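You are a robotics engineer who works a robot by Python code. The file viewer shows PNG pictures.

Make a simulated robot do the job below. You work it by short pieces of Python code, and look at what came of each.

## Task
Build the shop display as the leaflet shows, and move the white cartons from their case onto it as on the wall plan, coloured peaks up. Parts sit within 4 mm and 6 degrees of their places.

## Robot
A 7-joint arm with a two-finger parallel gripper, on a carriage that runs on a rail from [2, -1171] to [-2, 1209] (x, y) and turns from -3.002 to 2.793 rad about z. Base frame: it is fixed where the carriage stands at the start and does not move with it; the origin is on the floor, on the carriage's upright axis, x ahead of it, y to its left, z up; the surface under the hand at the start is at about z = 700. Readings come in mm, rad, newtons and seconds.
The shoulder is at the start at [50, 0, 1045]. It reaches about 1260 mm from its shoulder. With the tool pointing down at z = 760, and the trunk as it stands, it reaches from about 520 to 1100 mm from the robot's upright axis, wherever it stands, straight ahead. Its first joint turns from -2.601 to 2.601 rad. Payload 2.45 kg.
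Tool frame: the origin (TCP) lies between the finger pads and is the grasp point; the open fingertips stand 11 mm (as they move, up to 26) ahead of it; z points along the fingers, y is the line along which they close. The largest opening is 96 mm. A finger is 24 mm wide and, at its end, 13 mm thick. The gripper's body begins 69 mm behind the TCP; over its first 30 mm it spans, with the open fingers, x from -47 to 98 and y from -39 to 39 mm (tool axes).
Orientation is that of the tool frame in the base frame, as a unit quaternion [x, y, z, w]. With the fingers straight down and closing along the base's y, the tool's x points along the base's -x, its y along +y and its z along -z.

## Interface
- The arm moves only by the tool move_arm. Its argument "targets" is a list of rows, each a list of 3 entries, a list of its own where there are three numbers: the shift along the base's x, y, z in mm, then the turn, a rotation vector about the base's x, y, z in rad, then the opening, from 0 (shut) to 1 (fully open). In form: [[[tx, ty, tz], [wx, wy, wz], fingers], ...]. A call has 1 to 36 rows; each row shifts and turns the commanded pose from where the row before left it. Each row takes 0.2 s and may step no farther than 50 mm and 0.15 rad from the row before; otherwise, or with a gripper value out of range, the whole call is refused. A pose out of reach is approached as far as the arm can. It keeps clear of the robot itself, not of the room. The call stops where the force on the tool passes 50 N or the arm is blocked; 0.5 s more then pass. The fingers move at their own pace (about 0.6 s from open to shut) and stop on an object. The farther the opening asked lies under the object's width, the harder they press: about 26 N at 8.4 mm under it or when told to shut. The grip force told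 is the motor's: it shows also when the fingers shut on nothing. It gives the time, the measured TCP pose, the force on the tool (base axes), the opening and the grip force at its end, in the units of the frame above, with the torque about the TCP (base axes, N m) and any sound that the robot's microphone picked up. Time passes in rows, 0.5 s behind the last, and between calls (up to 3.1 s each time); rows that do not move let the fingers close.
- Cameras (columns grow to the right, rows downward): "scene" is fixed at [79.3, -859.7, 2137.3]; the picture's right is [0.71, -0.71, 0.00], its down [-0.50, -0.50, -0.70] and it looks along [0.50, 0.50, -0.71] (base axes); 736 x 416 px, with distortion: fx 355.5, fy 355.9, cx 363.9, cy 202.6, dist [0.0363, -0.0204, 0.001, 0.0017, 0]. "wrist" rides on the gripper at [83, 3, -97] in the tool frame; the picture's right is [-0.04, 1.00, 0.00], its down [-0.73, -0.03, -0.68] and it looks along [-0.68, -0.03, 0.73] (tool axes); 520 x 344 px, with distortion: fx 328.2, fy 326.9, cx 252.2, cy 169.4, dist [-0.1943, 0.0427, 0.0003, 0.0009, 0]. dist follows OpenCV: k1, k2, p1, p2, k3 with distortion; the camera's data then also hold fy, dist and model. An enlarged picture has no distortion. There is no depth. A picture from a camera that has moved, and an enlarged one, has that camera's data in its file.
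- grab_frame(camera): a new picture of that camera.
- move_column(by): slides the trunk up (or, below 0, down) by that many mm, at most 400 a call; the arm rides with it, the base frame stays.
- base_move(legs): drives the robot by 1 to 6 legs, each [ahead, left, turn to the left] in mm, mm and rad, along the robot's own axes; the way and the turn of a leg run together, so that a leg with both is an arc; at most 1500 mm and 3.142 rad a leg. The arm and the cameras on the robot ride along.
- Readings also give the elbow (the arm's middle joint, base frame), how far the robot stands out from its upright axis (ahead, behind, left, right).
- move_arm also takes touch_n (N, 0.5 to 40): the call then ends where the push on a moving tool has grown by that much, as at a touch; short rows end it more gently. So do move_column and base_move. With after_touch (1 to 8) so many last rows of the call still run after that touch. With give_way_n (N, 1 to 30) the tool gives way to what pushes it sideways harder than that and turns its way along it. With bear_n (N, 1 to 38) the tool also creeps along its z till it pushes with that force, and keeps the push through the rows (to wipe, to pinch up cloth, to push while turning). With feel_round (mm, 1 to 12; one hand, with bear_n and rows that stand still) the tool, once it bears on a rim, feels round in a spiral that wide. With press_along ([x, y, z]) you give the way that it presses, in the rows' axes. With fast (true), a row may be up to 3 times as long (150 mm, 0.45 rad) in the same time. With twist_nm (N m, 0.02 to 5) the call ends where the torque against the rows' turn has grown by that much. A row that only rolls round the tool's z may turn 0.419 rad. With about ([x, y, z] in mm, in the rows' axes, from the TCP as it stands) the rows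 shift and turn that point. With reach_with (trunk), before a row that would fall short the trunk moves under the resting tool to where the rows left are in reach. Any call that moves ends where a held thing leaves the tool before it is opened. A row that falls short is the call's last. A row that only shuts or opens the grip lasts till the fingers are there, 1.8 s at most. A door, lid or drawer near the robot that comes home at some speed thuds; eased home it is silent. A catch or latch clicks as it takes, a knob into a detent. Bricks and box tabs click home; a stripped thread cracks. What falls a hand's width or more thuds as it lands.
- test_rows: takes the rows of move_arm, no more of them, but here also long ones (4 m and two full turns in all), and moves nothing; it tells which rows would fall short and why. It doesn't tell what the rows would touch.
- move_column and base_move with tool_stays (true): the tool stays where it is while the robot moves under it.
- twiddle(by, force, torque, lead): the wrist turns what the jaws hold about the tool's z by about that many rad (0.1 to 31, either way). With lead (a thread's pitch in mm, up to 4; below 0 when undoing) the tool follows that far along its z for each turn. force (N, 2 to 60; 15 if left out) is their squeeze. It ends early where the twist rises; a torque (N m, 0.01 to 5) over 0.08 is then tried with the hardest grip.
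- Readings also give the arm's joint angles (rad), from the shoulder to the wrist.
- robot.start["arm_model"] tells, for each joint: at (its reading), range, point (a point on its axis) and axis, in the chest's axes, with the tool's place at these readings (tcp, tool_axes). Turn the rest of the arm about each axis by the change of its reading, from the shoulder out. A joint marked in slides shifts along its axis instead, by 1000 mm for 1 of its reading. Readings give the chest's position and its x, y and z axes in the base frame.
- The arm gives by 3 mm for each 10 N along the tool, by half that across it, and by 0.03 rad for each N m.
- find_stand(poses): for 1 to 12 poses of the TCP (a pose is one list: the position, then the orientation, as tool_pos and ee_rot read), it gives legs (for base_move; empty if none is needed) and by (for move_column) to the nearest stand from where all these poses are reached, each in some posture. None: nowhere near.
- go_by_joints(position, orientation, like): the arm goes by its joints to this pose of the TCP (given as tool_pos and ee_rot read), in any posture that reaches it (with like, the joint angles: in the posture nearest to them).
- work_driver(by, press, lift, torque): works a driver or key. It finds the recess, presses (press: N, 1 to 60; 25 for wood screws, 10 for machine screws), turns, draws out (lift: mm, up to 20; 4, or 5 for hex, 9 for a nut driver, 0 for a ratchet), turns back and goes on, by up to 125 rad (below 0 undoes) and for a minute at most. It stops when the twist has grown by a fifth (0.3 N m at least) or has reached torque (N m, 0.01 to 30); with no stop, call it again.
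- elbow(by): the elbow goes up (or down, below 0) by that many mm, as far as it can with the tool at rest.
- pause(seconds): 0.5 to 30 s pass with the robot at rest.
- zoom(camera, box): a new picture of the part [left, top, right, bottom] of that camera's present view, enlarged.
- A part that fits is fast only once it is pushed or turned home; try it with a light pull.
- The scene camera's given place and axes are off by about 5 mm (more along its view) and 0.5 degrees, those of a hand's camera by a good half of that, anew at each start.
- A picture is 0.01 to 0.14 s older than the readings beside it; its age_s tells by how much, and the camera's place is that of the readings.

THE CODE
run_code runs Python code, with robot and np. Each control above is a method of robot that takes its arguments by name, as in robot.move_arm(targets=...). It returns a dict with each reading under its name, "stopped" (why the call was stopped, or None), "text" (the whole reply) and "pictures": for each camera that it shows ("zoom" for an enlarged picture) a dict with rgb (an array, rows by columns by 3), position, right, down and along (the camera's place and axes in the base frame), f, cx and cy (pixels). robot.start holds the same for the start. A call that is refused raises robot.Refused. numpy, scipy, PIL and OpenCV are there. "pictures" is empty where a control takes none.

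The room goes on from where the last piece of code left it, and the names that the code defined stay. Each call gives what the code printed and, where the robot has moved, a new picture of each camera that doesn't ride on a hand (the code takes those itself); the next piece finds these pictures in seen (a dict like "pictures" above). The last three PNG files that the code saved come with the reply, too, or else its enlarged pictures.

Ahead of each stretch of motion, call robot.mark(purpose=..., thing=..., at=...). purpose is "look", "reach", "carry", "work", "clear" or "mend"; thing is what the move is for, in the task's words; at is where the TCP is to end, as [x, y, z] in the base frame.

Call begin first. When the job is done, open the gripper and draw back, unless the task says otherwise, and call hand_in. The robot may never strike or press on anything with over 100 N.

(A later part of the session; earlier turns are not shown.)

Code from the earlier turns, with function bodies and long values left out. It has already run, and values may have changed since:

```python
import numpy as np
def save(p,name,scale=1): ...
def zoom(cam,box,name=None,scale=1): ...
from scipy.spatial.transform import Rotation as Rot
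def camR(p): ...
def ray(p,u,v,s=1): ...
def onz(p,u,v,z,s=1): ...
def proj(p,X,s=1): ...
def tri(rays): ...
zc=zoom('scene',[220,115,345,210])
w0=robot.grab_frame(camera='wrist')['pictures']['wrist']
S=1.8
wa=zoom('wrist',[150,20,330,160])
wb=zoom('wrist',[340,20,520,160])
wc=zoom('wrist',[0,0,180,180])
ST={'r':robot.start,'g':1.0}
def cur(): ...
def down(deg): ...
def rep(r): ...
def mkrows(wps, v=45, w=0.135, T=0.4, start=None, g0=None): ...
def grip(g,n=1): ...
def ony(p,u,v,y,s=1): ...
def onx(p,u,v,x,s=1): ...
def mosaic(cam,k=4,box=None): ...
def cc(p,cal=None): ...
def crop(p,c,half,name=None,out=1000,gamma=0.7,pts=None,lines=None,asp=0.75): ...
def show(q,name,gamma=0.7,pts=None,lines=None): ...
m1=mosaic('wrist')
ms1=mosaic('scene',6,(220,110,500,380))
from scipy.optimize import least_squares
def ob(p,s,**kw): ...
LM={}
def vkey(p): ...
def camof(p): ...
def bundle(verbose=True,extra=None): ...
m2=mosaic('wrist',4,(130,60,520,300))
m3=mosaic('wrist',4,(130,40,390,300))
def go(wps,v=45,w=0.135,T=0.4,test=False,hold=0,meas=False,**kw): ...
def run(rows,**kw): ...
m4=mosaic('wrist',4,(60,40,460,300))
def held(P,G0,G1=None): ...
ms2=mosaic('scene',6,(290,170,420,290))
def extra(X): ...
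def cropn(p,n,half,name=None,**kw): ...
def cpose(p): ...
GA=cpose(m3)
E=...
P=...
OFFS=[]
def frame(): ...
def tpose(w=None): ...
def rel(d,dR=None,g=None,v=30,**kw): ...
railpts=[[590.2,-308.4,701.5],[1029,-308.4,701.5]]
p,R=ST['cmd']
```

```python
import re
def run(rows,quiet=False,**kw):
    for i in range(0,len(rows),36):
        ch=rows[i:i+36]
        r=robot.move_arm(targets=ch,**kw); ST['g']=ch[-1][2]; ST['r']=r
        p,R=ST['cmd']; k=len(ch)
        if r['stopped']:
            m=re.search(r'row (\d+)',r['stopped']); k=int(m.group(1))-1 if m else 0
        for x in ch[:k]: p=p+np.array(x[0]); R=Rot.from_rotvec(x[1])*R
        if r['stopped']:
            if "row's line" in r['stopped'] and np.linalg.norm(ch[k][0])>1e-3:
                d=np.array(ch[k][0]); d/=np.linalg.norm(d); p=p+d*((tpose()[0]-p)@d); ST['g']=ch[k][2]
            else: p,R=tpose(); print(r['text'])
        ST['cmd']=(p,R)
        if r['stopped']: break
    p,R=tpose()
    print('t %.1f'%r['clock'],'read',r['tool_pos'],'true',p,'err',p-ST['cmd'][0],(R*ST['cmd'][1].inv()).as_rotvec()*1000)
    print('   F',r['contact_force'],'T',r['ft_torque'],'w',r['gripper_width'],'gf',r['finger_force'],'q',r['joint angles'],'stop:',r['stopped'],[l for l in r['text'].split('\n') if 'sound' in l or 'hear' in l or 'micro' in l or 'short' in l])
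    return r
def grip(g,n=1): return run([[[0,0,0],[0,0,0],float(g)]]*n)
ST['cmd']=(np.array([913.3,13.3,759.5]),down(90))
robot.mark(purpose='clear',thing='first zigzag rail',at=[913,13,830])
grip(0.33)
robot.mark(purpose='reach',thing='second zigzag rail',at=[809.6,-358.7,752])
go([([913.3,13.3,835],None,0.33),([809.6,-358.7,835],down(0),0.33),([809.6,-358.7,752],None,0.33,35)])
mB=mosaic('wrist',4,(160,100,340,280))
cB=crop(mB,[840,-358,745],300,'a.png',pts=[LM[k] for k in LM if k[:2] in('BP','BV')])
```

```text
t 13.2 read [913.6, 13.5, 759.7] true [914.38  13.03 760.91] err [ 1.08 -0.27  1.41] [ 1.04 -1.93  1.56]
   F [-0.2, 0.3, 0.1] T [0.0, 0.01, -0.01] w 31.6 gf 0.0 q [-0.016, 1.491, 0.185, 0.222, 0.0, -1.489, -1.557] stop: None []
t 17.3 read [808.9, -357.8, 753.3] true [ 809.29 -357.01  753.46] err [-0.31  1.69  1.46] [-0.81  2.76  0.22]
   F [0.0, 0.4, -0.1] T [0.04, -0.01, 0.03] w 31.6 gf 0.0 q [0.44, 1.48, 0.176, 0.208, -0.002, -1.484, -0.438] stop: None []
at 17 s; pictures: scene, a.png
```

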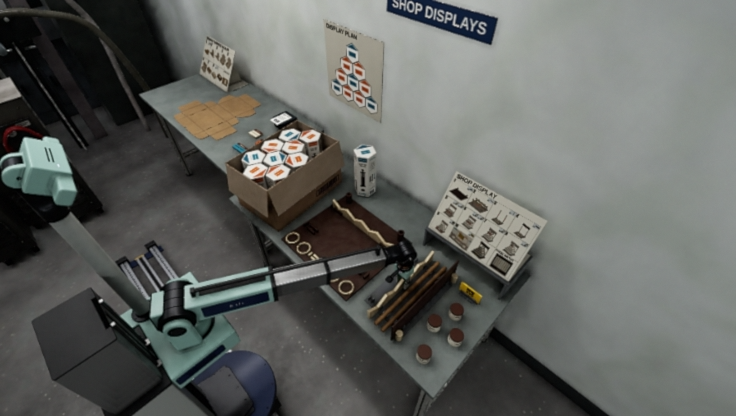

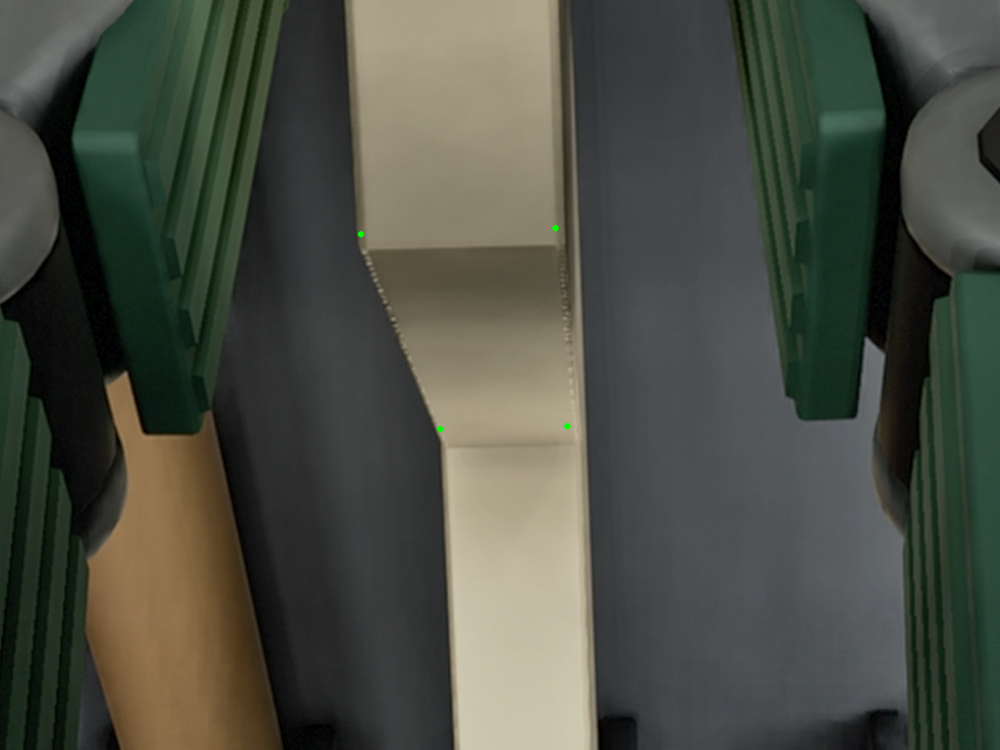

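```python
print([onz(cc(cB),*uv,761.2) for uv in [(362,251),(563,245)]],[onz(cc(cB),*uv,729.3) for uv in [(442,447),(576,444)]])
GB=cpose(mB)
cxB=810.8
railB=[[cxB-219.4,-358.5,701.5],[cxB+219.4,-358.5,701.5]]
r=grip(0)
robot.mark(purpose='carry',thing='second zigzag rail',at=[723.6,11,760])
p,R=ST['cmd']
go([(p+[0,0,85],None,0,35),([723.6,10.5,850],down(90),0),([723.6,10.5,790],None,0,35)])
w=frame(); print(held(railB,GB,cpose(w)))
mB2=mosaic('wrist',4,(160,150,340,300))
cB2=crop(mB2,[724,190,730],250,'a.png',gamma=0.55,pts=[LM[k] for k in LM if k[:2] in('FL',)])
ms=mosaic('scene',6,(300,235,423,304))
P=held([[cxB-219.4,y,z] for y in(-352.5,-364.5) for z in (761.2,701.5)],GB,cpose(w))
cB3=crop(ms,[724,-190,750],90,'b.png',gamma=0.55,pts=P)
```

```text
[array([ 811.18, -364.42,  761.2 ]), array([ 811.11, -352.72,  761.2 ])] [array([ 866.34, -364.51,  729.3 ]), array([ 866.35, -352.92,  729.3 ])]
t 18.1 read [808.9, -358.3, 753.2] true [ 809.32 -357.64  753.38] err [-0.28  1.06  1.38] [-2.54  2.51  0.63]
   F [0.5, -1.2, 0.5] T [-0.03, 0.01, 0.02] w 12.1 gf 25.9 q [0.44, 1.48, 0.176, 0.208, -0.003, -1.482, -0.44] stop: None []
t 22.3 read [723.7, 10.2, 790.4] true [724.51   9.99 790.62] err [ 0.91 -0.51  0.62] [-4.03  0.4  -1.71]
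   F [0.9, 0.2, -1.7] T [0.01, -0.03, 0.01] w 12.1 gf 25.6 q [-0.016, 1.515, 0.094, 0.12, -0.003, -1.513, -1.553] stop: None []
[[ 725.65 -207.99  738.96]
 [ 726.43  230.8   738.41]]
at 22 s; pictures: scene, a.png, b.png
```

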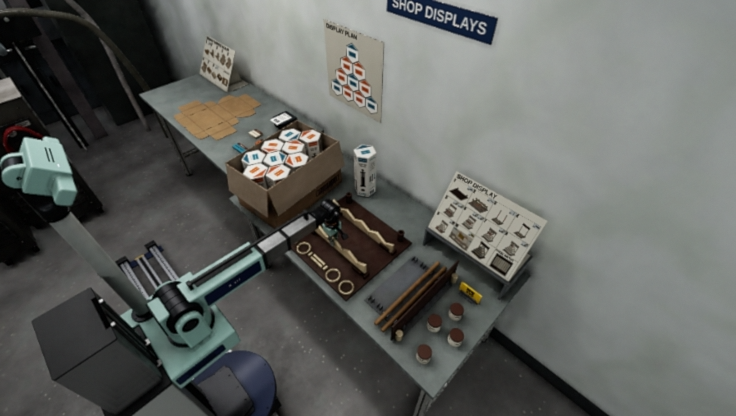

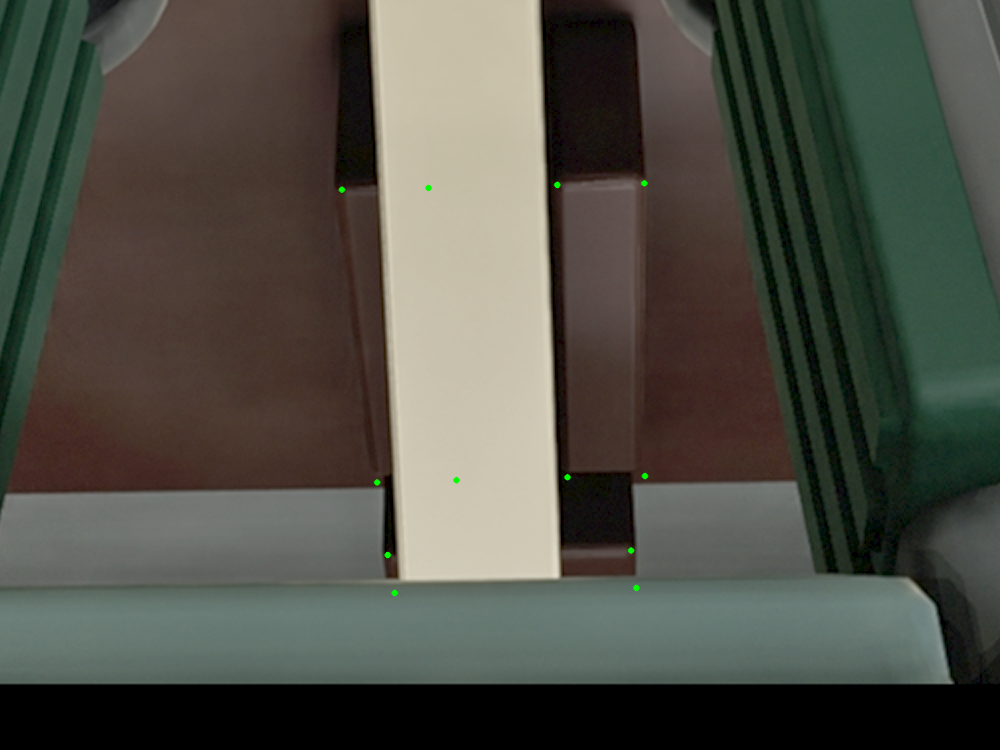

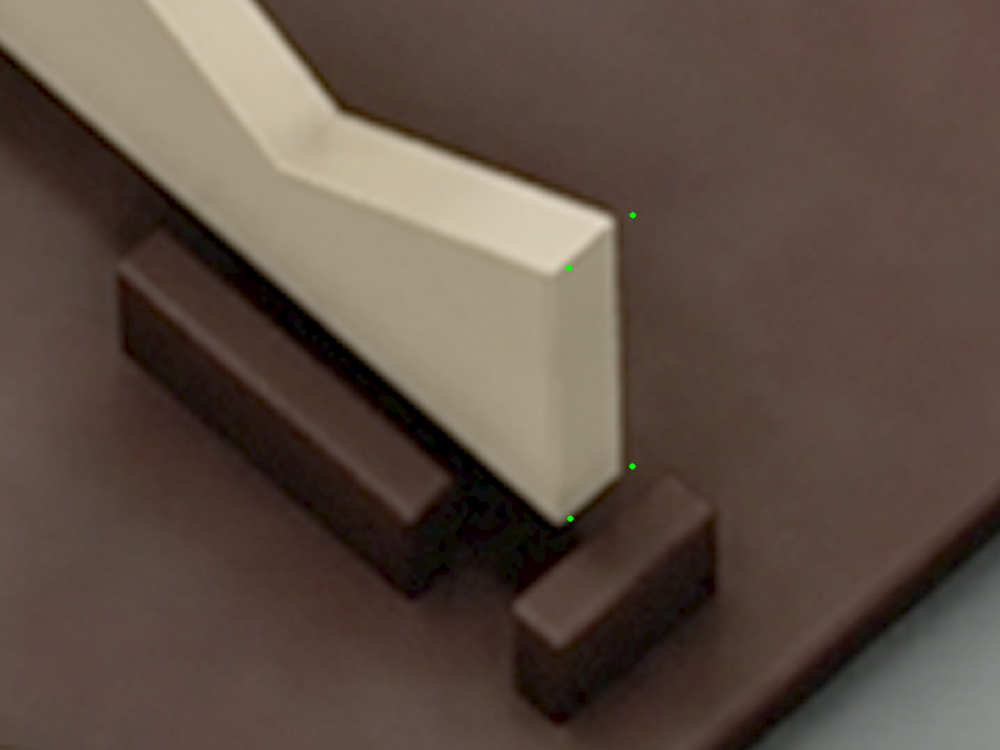

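```python
print([onz(cc(cB3),*uv,798.5) for uv in [(553,277),(616,218)]],[onz(cc(cB3),*uv,739) for uv in [(563,524),(625,472)]])
print([onz(cc(cB2),*uv,798.5) for uv in [(400,580),(560,578)]])
p,R=ST['cmd']
r=go([(p+[-0.7,0,-5],R,0,6),(p+[-0.7,0,-36],R,0,5)],T=0.01,touch_n=7)
print(held(railB,GB,cpose(frame())))
z=zoom('scene',[340,255,380,290],'a.png',1.5)
```

```text
[array([ 717.28, -207.43,  798.5 ]), array([ 729.89, -206.67,  798.5 ])] [array([ 718.31, -208.  ,  739.  ]), array([ 730.25, -208.05,  739.  ])]
[array([729.61, 102.22, 798.5 ]), array([718.08, 102.32, 798.5 ])]
t 24.6 read [725.0, 10.9, 761.4] true [723.75  12.15 760.42] err [0.85 1.65 0.  ] [-4.17 -1.    1.  ]
   F [0.3, -0.8, 0.3] T [0.05, 0.03, 0.04] w 12.1 gf 25.8 q [-0.017, 1.471, 0.094, 0.122, -0.003, -1.47, -1.553] stop: stopped in row 8: the force on the tool changed by as much as was asked; the commanded pose now lies on the row's line, as far along as the tool got []
[[ 725.43 -205.7   708.69]
 [ 724.98  233.1   708.08]]
at 25 s; pictures: scene, a.png
```

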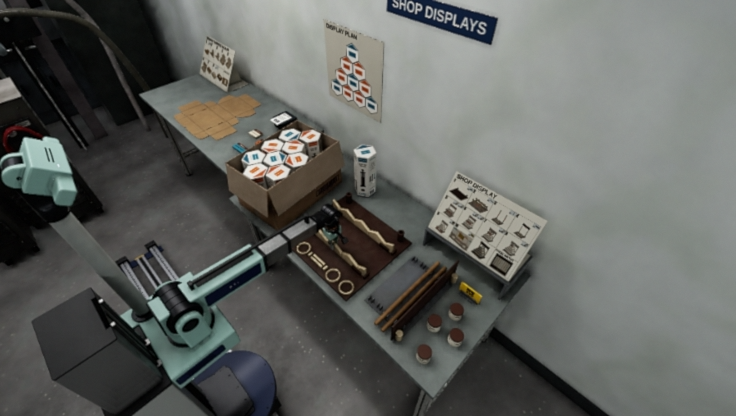

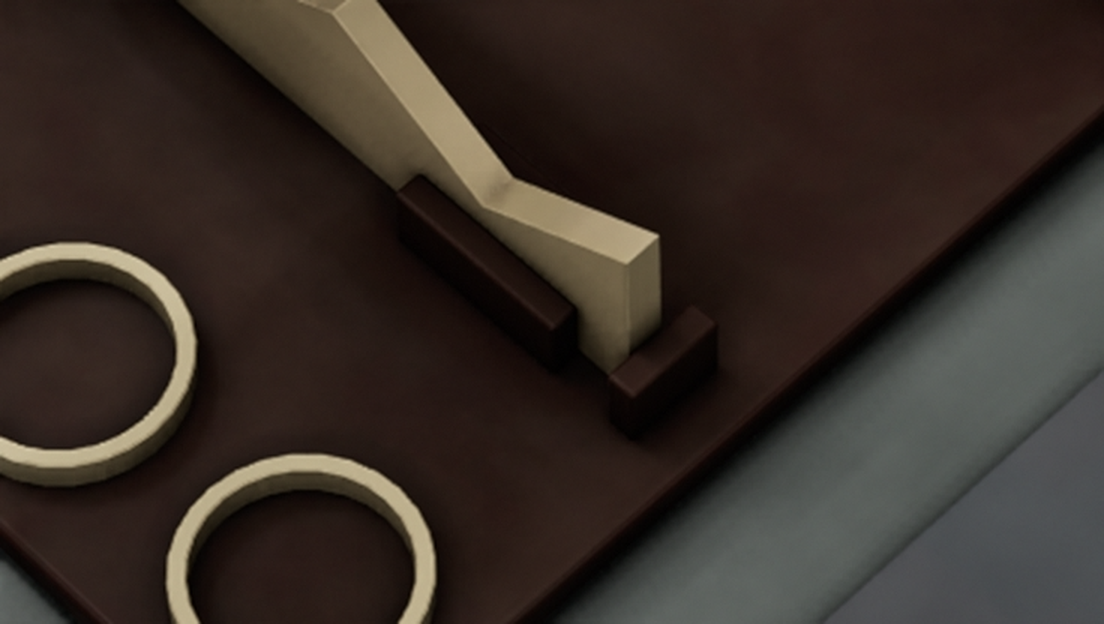

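```python
import inspect
def ik(p,R,sh=None,prev=None):
    sh=np.array(sh if sh is not None else np.array(ST['r']['chest position'])+[50,0,0],float)
    M=R.as_matrix(); wc_=np.array(p)-216.6*M[:,2]; d=wc_-sh
    az=np.arctan2(d[1],d[0]); el=np.arctan2(d[2],np.hypot(d[0],d[1])); L=np.linalg.norm(d)
    a=d/L; n=np.array([np.sin(az),-np.cos(az),0]); u=np.cross(n,a)
    # zero pose: tool z=a, tool y=-n, tool x=-u
    F=np.c_[-u,-n,a]; E=F.T@M
    sols=[]
    for s in (1,-1):
        q6=s*np.arccos(np.clip(E[2,2],-1,1))
        # E=Rz(q5) Ry(-q6) Rz(q7)
        b=-q6; sb=np.sin(b)
        q5=np.arctan2(E[1,2]/sb,E[0,2]/sb); q7=np.arctan2(E[2,1]/sb,-E[2,0]/sb)
        sols.append(np.array([-az,el+np.pi/2,L,q5,q6,q7]))
    if prev is None:
        q=ST['r']['joint angles']; prev=np.array([0,0,0,q[4],q[5],q[6]])
    for s in sols:
        for j in (3,5): s[j]=prev[j]+(s[j]-prev[j]+np.pi)%(2*np.pi)-np.pi
    return min(sols,key=lambda s:np.abs(s[3:]-prev[3:]).sum())
def plan(wps,start=None,sh=None,prev=None,every=3,**kw):
    mkrows(wps,start=start or ST['cmd'],**kw); B=ST['path']; Q=[]
    for b in B:
        prev=ik(b[:3],Rot.from_quat(b[3:7]),sh,prev); Q.append(prev)
    Q=np.array(Q)
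    if every:
        for b,q in list(zip(B,Q))[::every]+[(B[-1],Q[-1])]: print(np.round(b[:3]),q)
    print('rows',len(B)-1,'min',Q.min(0),'max',Q.max(0),'step',np.abs(np.diff(Q,axis=0)).max(0))
    return Q
print(ik(*cur()),ST['r']['joint angles'])
ms3=mosaic('scene',6,(330,190,500,380))
d1=crop(ms3,[620,-440,730],110,'a.png',gamma=0.6)
d2=crop(ms3,[1020,-440,740],110,'b.png',gamma=0.6)
d3=crop(m1,[920,-430,730],520,'c.png',gamma=0.6)
```

```text
[ -0.02   1.47 678.4   -0.    -1.47  -1.55] [-0.017, 1.471, 0.094, 0.122, -0.003, -1.47, -1.553]
at 25 s; pictures: a.png, b.png, c.png
```

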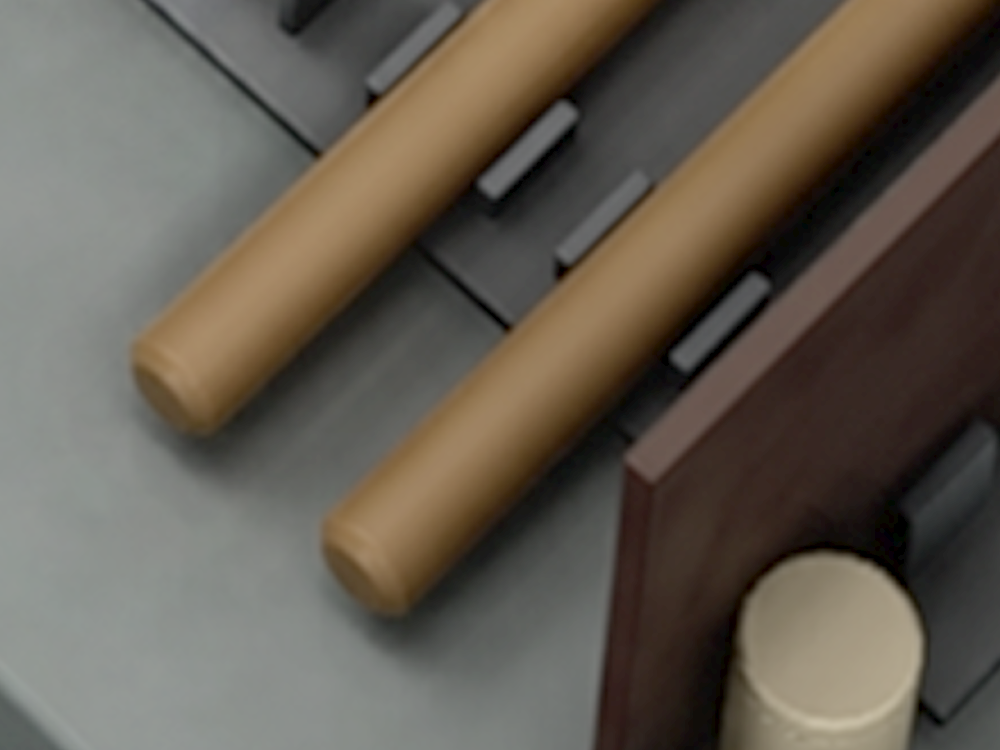

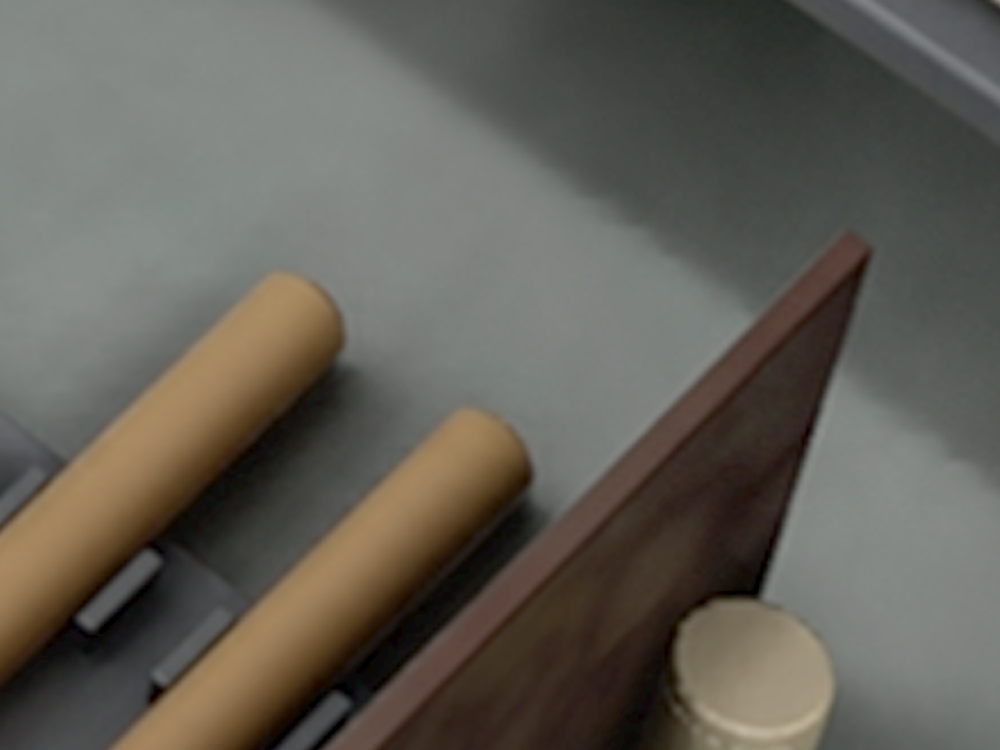

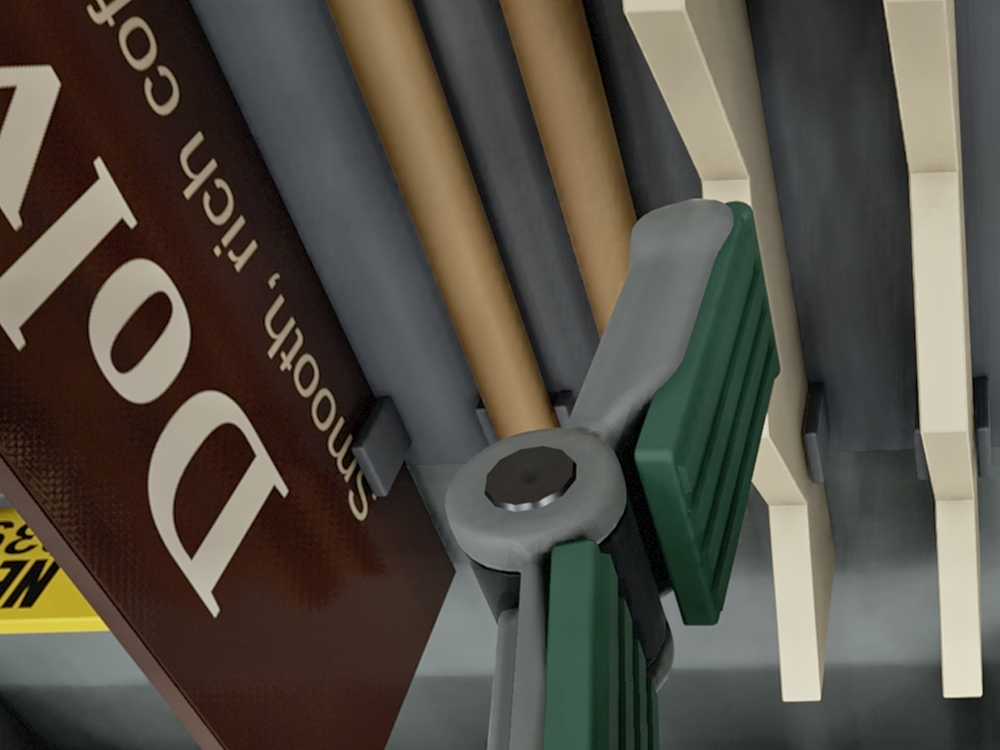

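```python
def line_from_edges(obs_):
    # pole along x: find y,z,r such that the rays are tangent
    def f(x): 
        out=[]
        for p,uv in obs_:
            o,d=ray(cc(p),*uv); n=np.cross(d,[1,0,0]); n/=np.linalg.norm(n); out.append(abs(n@(np.array([0,x[0],x[1]])-o))-x[2])
        return out
    return f
o2=[(d3,(327,0)),(d3,(414,0)),(d3,(483,400)),(d3,(549,400)),(d1,(560,283)),(d1,(620,398)),(d2,(220,637)),(d2,(420,590))]
s=least_squares(line_from_edges(o2),[-439,711,9]); print(s.x,s.fun)
o1=[(d3,(499,0)),(d3,(581,0)),(d3,(586,290)),(d3,(634,210)),(d1,(320,158)),(d1,(415,243)),(d2,(62,467)),(d2,(160,540))]
s=least_squares(line_from_edges(o1),[-399,711,9]); print(s.x,s.fun)
print('near ends',onz(cc(d1),163,397,711),onz(cc(d1),357,575,711))
print('far ends',onz(cc(d2),307,312,711),onz(cc(d2),494,447,711))
print('hdr far top L',tri([ray(cc(d2),847,231),ray(cc(wc),287,603,S)]), 'bottom',onz(cc(d3),455,571,701.5))
for z in (800,810,820): print(z,onz(cc(d2),847,231,z),onz(cc(d2),874,251,z),onz(cc(d1),624,459,z),onz(cc(d1),654,486,z))
e1=crop(m1,[1030,-490,800],250,'a.png',gamma=0.6)
e2=crop(ms3,[1001,-178,750],60,'b.png',gamma=0.5)
e3=crop(ms1,[1001,202,750],60,'c.png',gamma=0.5)
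```

```text
[-438.68  708.18    8.96] [-0.01  0.28  0.02 -0.27 -0.49  0.85  0.48 -0.86]
[-399.14  707.45    9.38] [-0.24 -0.46 -0.55 -0.38 -0.05  0.38  0.9   0.41]
near ends [ 588.2 -400.5  711. ] [ 588.72 -440.7   711.  ]
far ends [1026.43 -399.65  711.  ] [1026.7  -439.43  711.  ]
hdr far top L (array([1029.37, -486.71,  818.62]), [0.306572916080233, 0.3065729160802102]) bottom [1027.14 -485.35  701.5 ]
800 [1043.19 -481.33  800.  ] [1043.02 -486.78  800.  ] [ 596.33 -481.94  800.  ] [ 596.38 -487.65  800.  ]
810 [1035.97 -484.17  810.  ] [1035.79 -489.58  810.  ] [ 592.45 -484.78  810.  ] [ 592.5  -490.44  810.  ]
820 [1028.74 -487.02  820.  ] [1028.57 -492.38  820.  ] [ 588.58 -487.62  820.  ] [ 588.63 -493.23  820.  ]
at 25 s; pictures: a.png, b.png, c.png
```

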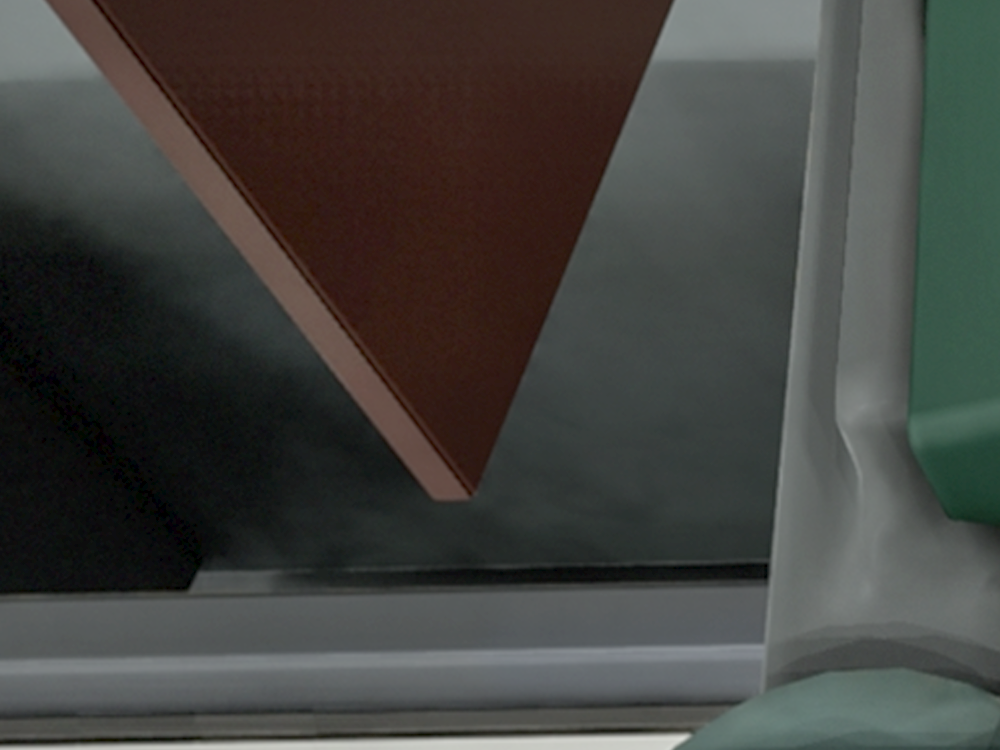

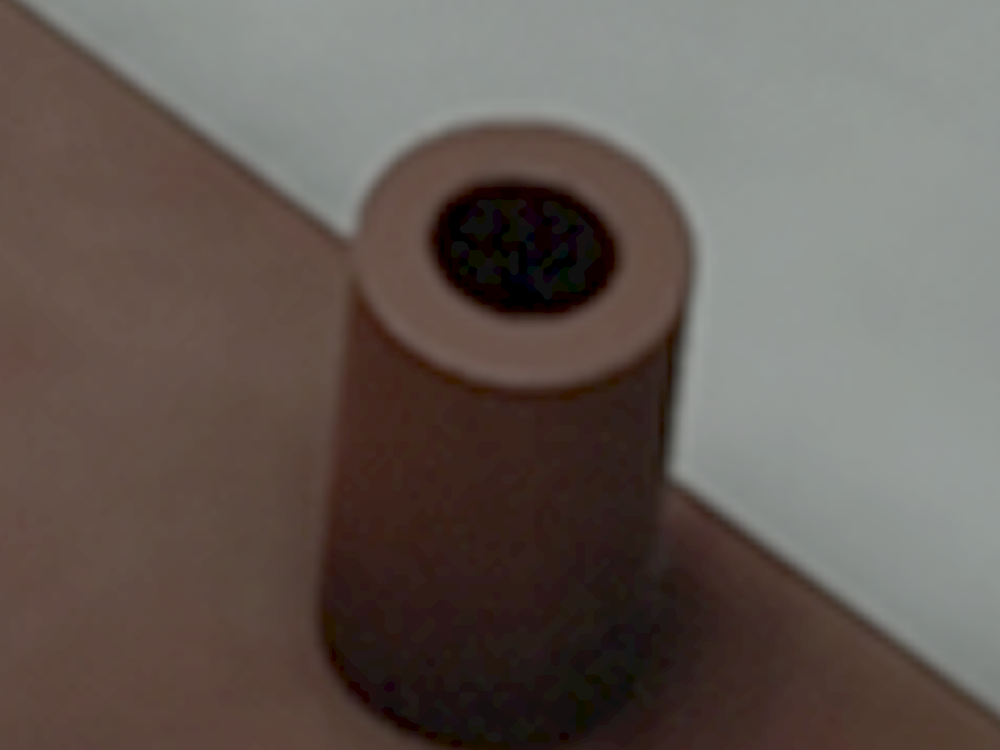

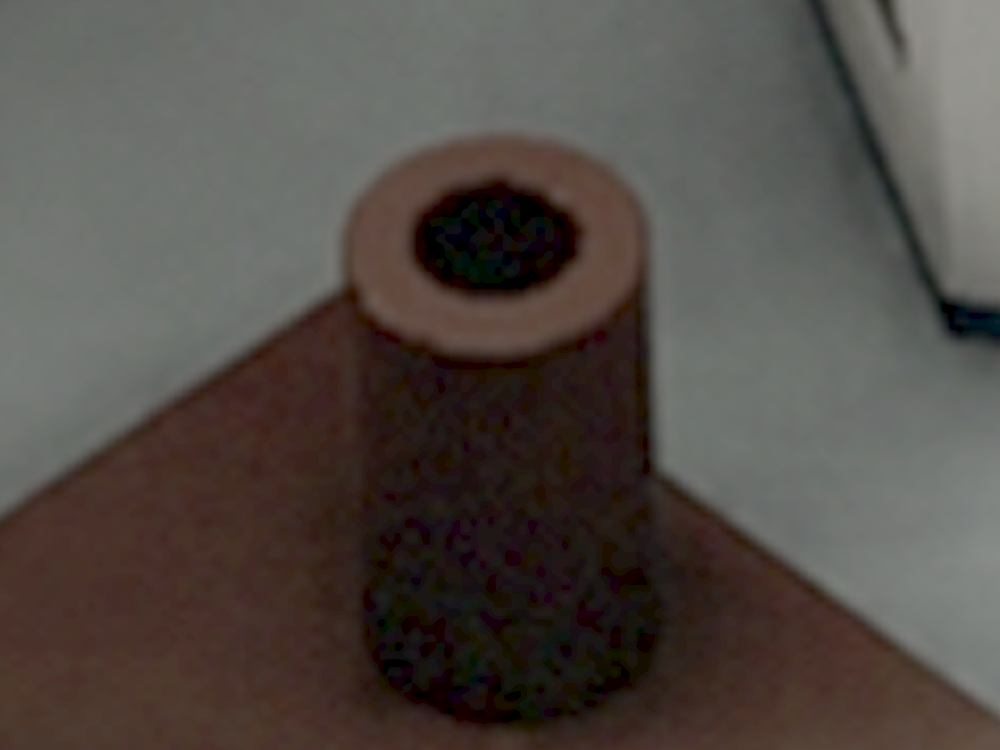

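```python
SR=onz(cc(e2),525,249,770); SL=onz(cc(e3),497,238,770); print(SR,SL, onz(cc(wa),331,529,770,S),onz(cc(wb),392,515,770,S))
print('hole dia',np.linalg.norm(onz(cc(e2),427,243,770)-onz(cc(e2),622,255,770)))
def horiz(h,tilt=0): return Rot.from_euler('z',h,degrees=True)*Rot.from_euler('y',-90+tilt,degrees=True)*down(0)
robot.mark(purpose='clear',thing='second zigzag rail',at=[723,10.5,830])
r=grip(0.30)
robot.mark(purpose='reach',thing='first pole',at=[808.5,-399.5,729.5])
p,R=ST['cmd']
go([(p+[0,0,75],None,0.30),([808.5,-399.5,830],down(0),0.30),([808.5,-399.5,760],None,0.30,35)])
mp=mosaic('wrist',4,(130,80,380,300))
f1=crop(mp,[870,-399.5,710],400,'a.png',lines=[[[760,y,710],[1028,y,710]] for y in(-390.5,-408.5)])
Q=plan([([808.5,-399.5,850],None,0),([880,-100,1020],horiz(0,40),0),([981,202,1030],horiz(0),0),([981,202,1000],None,0,25)])
```

```text
[1001.45 -179.05  770.  ] [1001.94  202.46  770.  ] [1000.77 -177.72  770.  ] [1000.11  201.9   770.  ]
hole dia 19.12600731658912
t 25.1 read [725.0, 11.0, 761.4] true [723.72  12.15 760.43] err [0.82 1.65 0.  ] [-4.13 -1.    1.29]
   F [0.2, 0.6, -0.2] T [0.03, -0.01, 0.02] w 29.0 gf 0.0 q [-0.017, 1.471, 0.094, 0.122, -0.003, -1.47, -1.553] stop: None []
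t 29.2 read [809.3, -398.6, 760.4] true [ 809.77 -398.99  761.07] err [1.27 0.51 1.07] [-1.25  0.38  1.56]
   F [0.1, -0.3, -0.2] T [-0.02, -0.02, 0.03] w 29.0 gf 0.1 q [0.483, 1.492, 0.188, 0.211, -0.002, -1.492, -0.485] stop: None []
[ 808. -400.  760.] [  0.48   1.49 860.16   0.    -1.49  -0.48]
[ 810. -393.  840.] [  0.48   1.58 851.89   0.01  -1.57  -0.48]
[ 833. -295.  909.] [  0.39   1.66 780.33   0.12  -1.38  -0.4 ]
[ 860. -185.  972.] [  0.26   1.71 715.42   0.17  -1.11  -0.29]
[ 889.  -73. 1020.] [  0.11   1.72 677.23   0.12  -0.8   -0.15]
[ 930.   50. 1025.] [ -0.07   1.65 681.08  -0.16  -0.44   0.17]
[ 971.  171. 1028.] [ -0.24   1.57 725.45  -1.28  -0.25   1.29]
[ 981.  202. 1000.] [ -0.28   1.51 744.11  -1.78  -0.28   1.79]
[ 981.  202. 1000.] [ -0.28   1.51 744.11  -1.78  -0.28   1.79]
rows 21 min [ -0.28   1.49 674.01  -1.78  -1.57  -0.48] max [  0.48   1.73 860.16   0.17  -0.25   1.79] step [ 0.06  0.04 27.09  0.51  0.12  0.5 ]
at 29 s; pictures: scene, a.png
```

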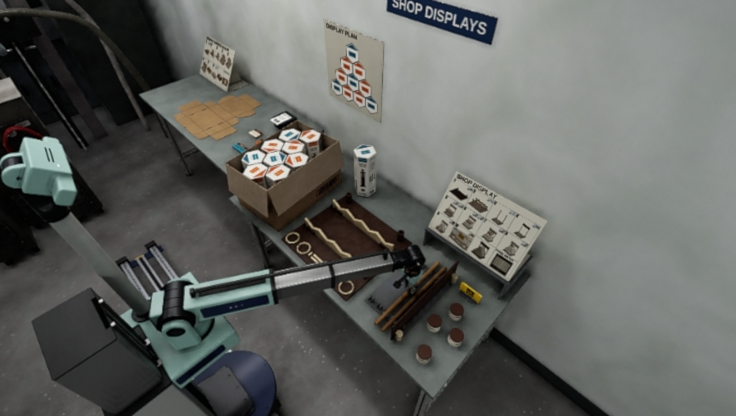

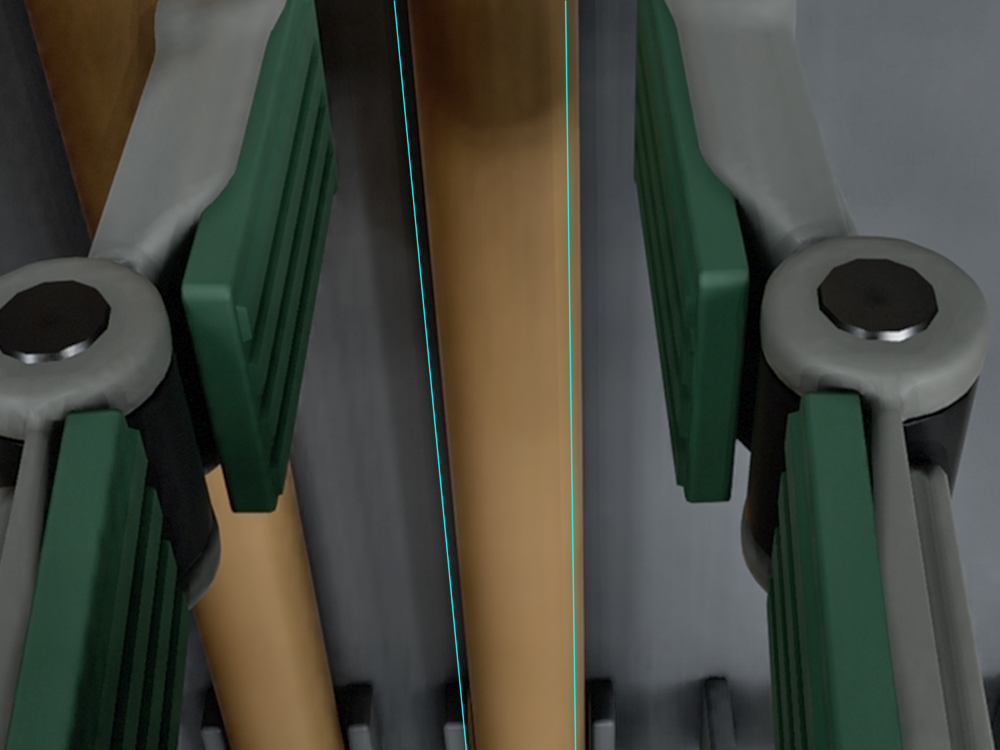

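```python
go([([808.5,-398.8,729.5],None,0.30,25)],T=0.2)
r=grip(0)
mp1=mosaic('wrist',4,(170,60,330,300))
f2=crop(mp1,[850,-399,710],400,'a.png',lines=[[[760,y,710],[1028,y,710]] for y in(-390,-408)])
zc['cam']='scene'
for z in (980,1000,1020): print(z,[onz(cc(zc),*uv,z,S) for uv in [(212,378),(541,592),(1106,201),(779,41)]])
f3=crop(ms1,(430,420),480,'b.png',out=1300)
Q=plan([([808.5,-399,850],None,0),([880,-100,1020],horiz(-30,42),0),([981,204,1030],horiz(-8),0,35),([981,204,1000],None,0,25)])
```

```text
t 30.3 read [809.4, -399.1, 731.8] true [ 808.17 -399.01  731.76] err [-0.33 -0.21  2.26] [-0.26  0.4   0.28]
   F [1.3, 0.2, 2.2] T [0.06, -0.01, 0.01] w 29.0 gf 0.1 q [0.483, 1.457, 0.19, 0.213, -0.002, -1.457, -0.485] stop: None []
t 31.1 read [809.3, -398.7, 731.8] true [ 808.09 -398.67  731.78] err [-0.41  0.13  2.28] [1.15 0.16 0.32]
   F [0.6, 0.5, 2.1] T [0.03, -0.02, 0.0] w 17.4 gf 25.4 q [0.483, 1.457, 0.19, 0.213, 0.0, -1.457, -0.485] stop: None []
980 [array([569.38, 651.02, 980.  ]), array([606.41, 330.02, 980.  ]), array([1108.43,  385.92,  980.  ]), array([1070.57,  708.91,  980.  ])]
1000 [array([ 560.89,  624.83, 1000.  ]), array([ 597.28,  309.39, 1000.  ]), array([1090.6 ,  364.32, 1000.  ]), array([1053.39,  681.72, 1000.  ])]
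1020 [array([ 552.4 ,  598.63, 1020.  ]), array([ 588.14,  288.76, 1020.  ]), array([1072.76,  342.72, 1020.  ]), array([1036.21,  654.52, 1020.  ])]
[ 808. -399.  729.] [  0.48   1.46 863.07   0.    -1.46  -0.48]
[ 809. -398.  819.] [  0.48   1.56 856.73   0.    -1.56  -0.48]
[ 829. -311.  900.] [  0.38   1.65 789.42   0.01  -1.41  -0.24]
[ 857. -198.  964.] [  0.21   1.71 724.28  -0.13  -1.16   0.15]
[ 885.  -86. 1019.] [  0.01   1.73 699.01  -0.44  -0.97   0.59]
[ 917.   13. 1024.] [ -0.12   1.68 695.81  -0.67  -0.74   0.8 ]
[ 950.  111. 1027.] [ -0.23   1.61 715.47  -1.05  -0.54   1.13]
[ 979.  198. 1021.] [ -0.31   1.54 751.78  -1.6   -0.46   1.61]
[ 981.  204. 1000.] [ -0.32   1.51 755.61  -1.69  -0.46   1.71]
rows 23 min [ -0.32   1.46 694.45  -1.69  -1.56  -0.48] max [  0.48   1.74 863.07   0.02  -0.46   1.71] step [ 0.07  0.05 28.21  0.2   0.09  0.18]
at 31 s; pictures: scene, a.png, b.png
```

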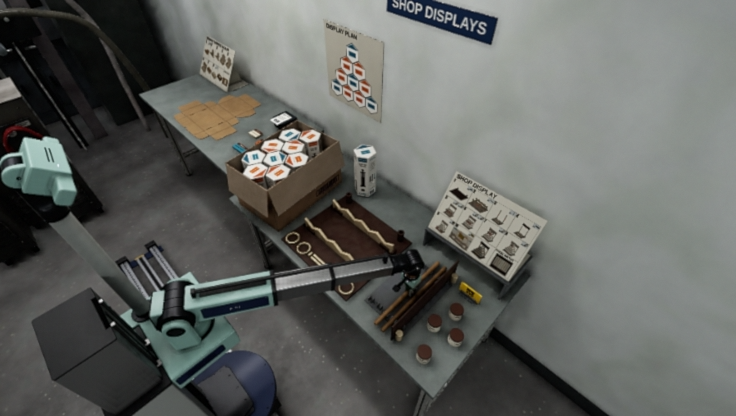

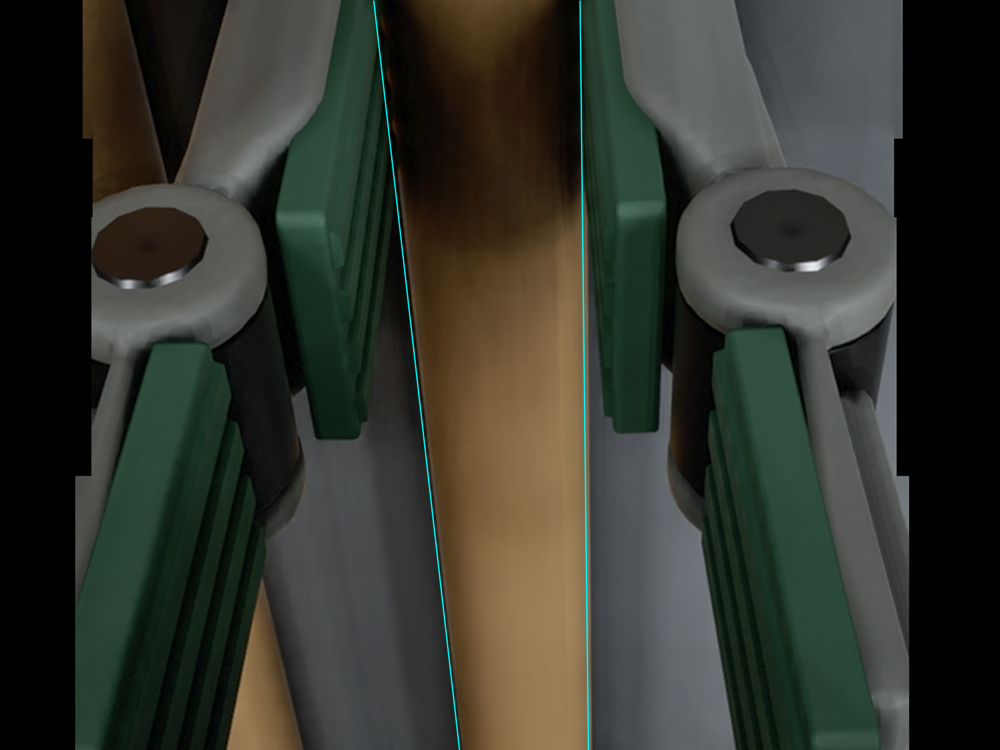

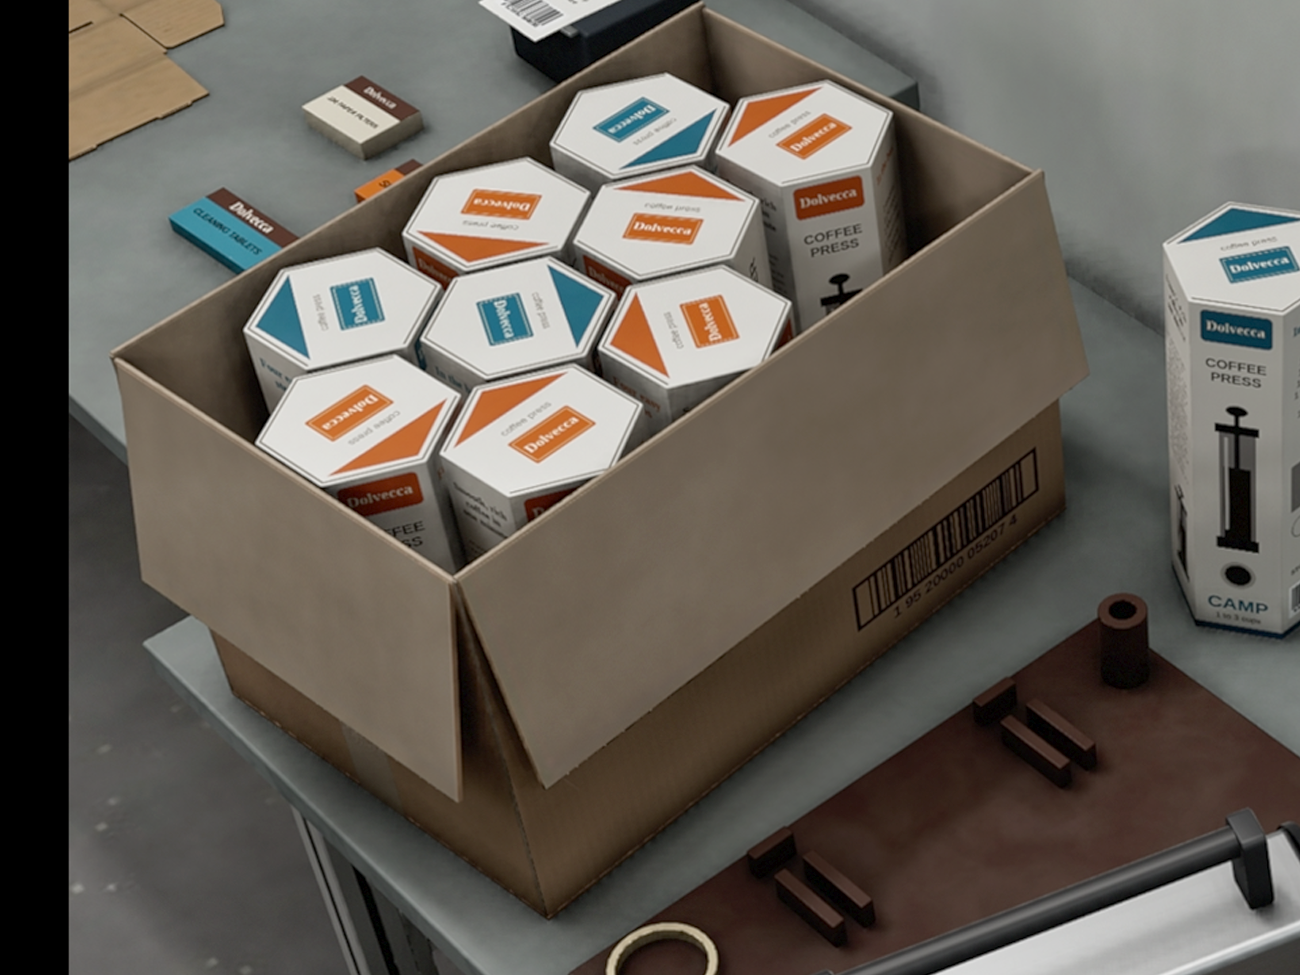

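```python
GP=(np.array([808.6,-398.8,731.6]),down(0))
pole=np.array([[588.5,-398.8,710.5],[1028.5,-398.8,710.5]])
robot.mark(purpose='carry',thing='first pole',at=[980,202,930])
wps=[([806,-399,850],None,0,40),([880,-100,1020],horiz(-25,42),0),([980,202,1035],horiz(0),0,32),([980,202,1005],None,0,25)]
Q=plan(wps,every=0)
r=go(wps)
def best():
    p1,R1=cur(); p2,R2=tpose(); p3,R3=ST['cmd']
    return (p1+p2+p3)/3,Rot.concatenate([R1,R2,R3]).mean()
E=held(pole,GP,best()); print(E)
def circ(c,r,n=24,ax=2):
    t=np.linspace(0,2*np.pi,n+1); a=np.zeros((n+1,3)); i,j=[k for k in range(3) if k!=ax]; a[:,i]=r*np.cos(t); a[:,j]=r*np.sin(t); return a+np.array(c)
def szoom(X,half=12):
    sc=dict(seen['scene']) if 'scene' in seen else None
    u,v=proj(cc(dict(SC0,cam='scene')),X)[0]
    z=robot.zoom(camera='scene',box=[int(u-62),int(v-35),int(u+61),int(v+34)])['pictures']['zoom']; z['cam']='scene'; return z
SC0=robot.start['pictures']['scene']
g1=crop(szoom(SL),SL+[0,0,10],50,'a.png',gamma=0.55,lines=[circ(E[0],9),circ(SL,9.6)])
g2=crop(szoom(E[1]),E[1],50,'b.png',gamma=0.55,lines=[circ(E[1],9)])
w=frame(); save(w,'c.png',2)
```

```text
rows 25 min [ -0.28   1.46 686.66  -1.76  -1.57  -0.48] max [  0.48   1.74 863.07   0.03  -0.28   1.77] step [ 0.06  0.04 27.7   0.26  0.08  0.24]
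t 36.7 read [980.0, 202.2, 1006.2] true [ 978.65  202.45 1005.76] err [-1.35  0.45  0.76] [-5.74  5.12  0.95]
   F [0.1, 0.3, -1.0] T [-0.03, -0.01, 0.01] w 17.4 gf 25.7 q [-0.276, 1.518, 0.133, 0.15, -1.735, -0.279, 1.738] stop: None []
[[ 999.96  201.39  785.49]
 [1001.34  203.06 1225.49]]
at 37 s; pictures: scene, a.png, b.png, c.png
```

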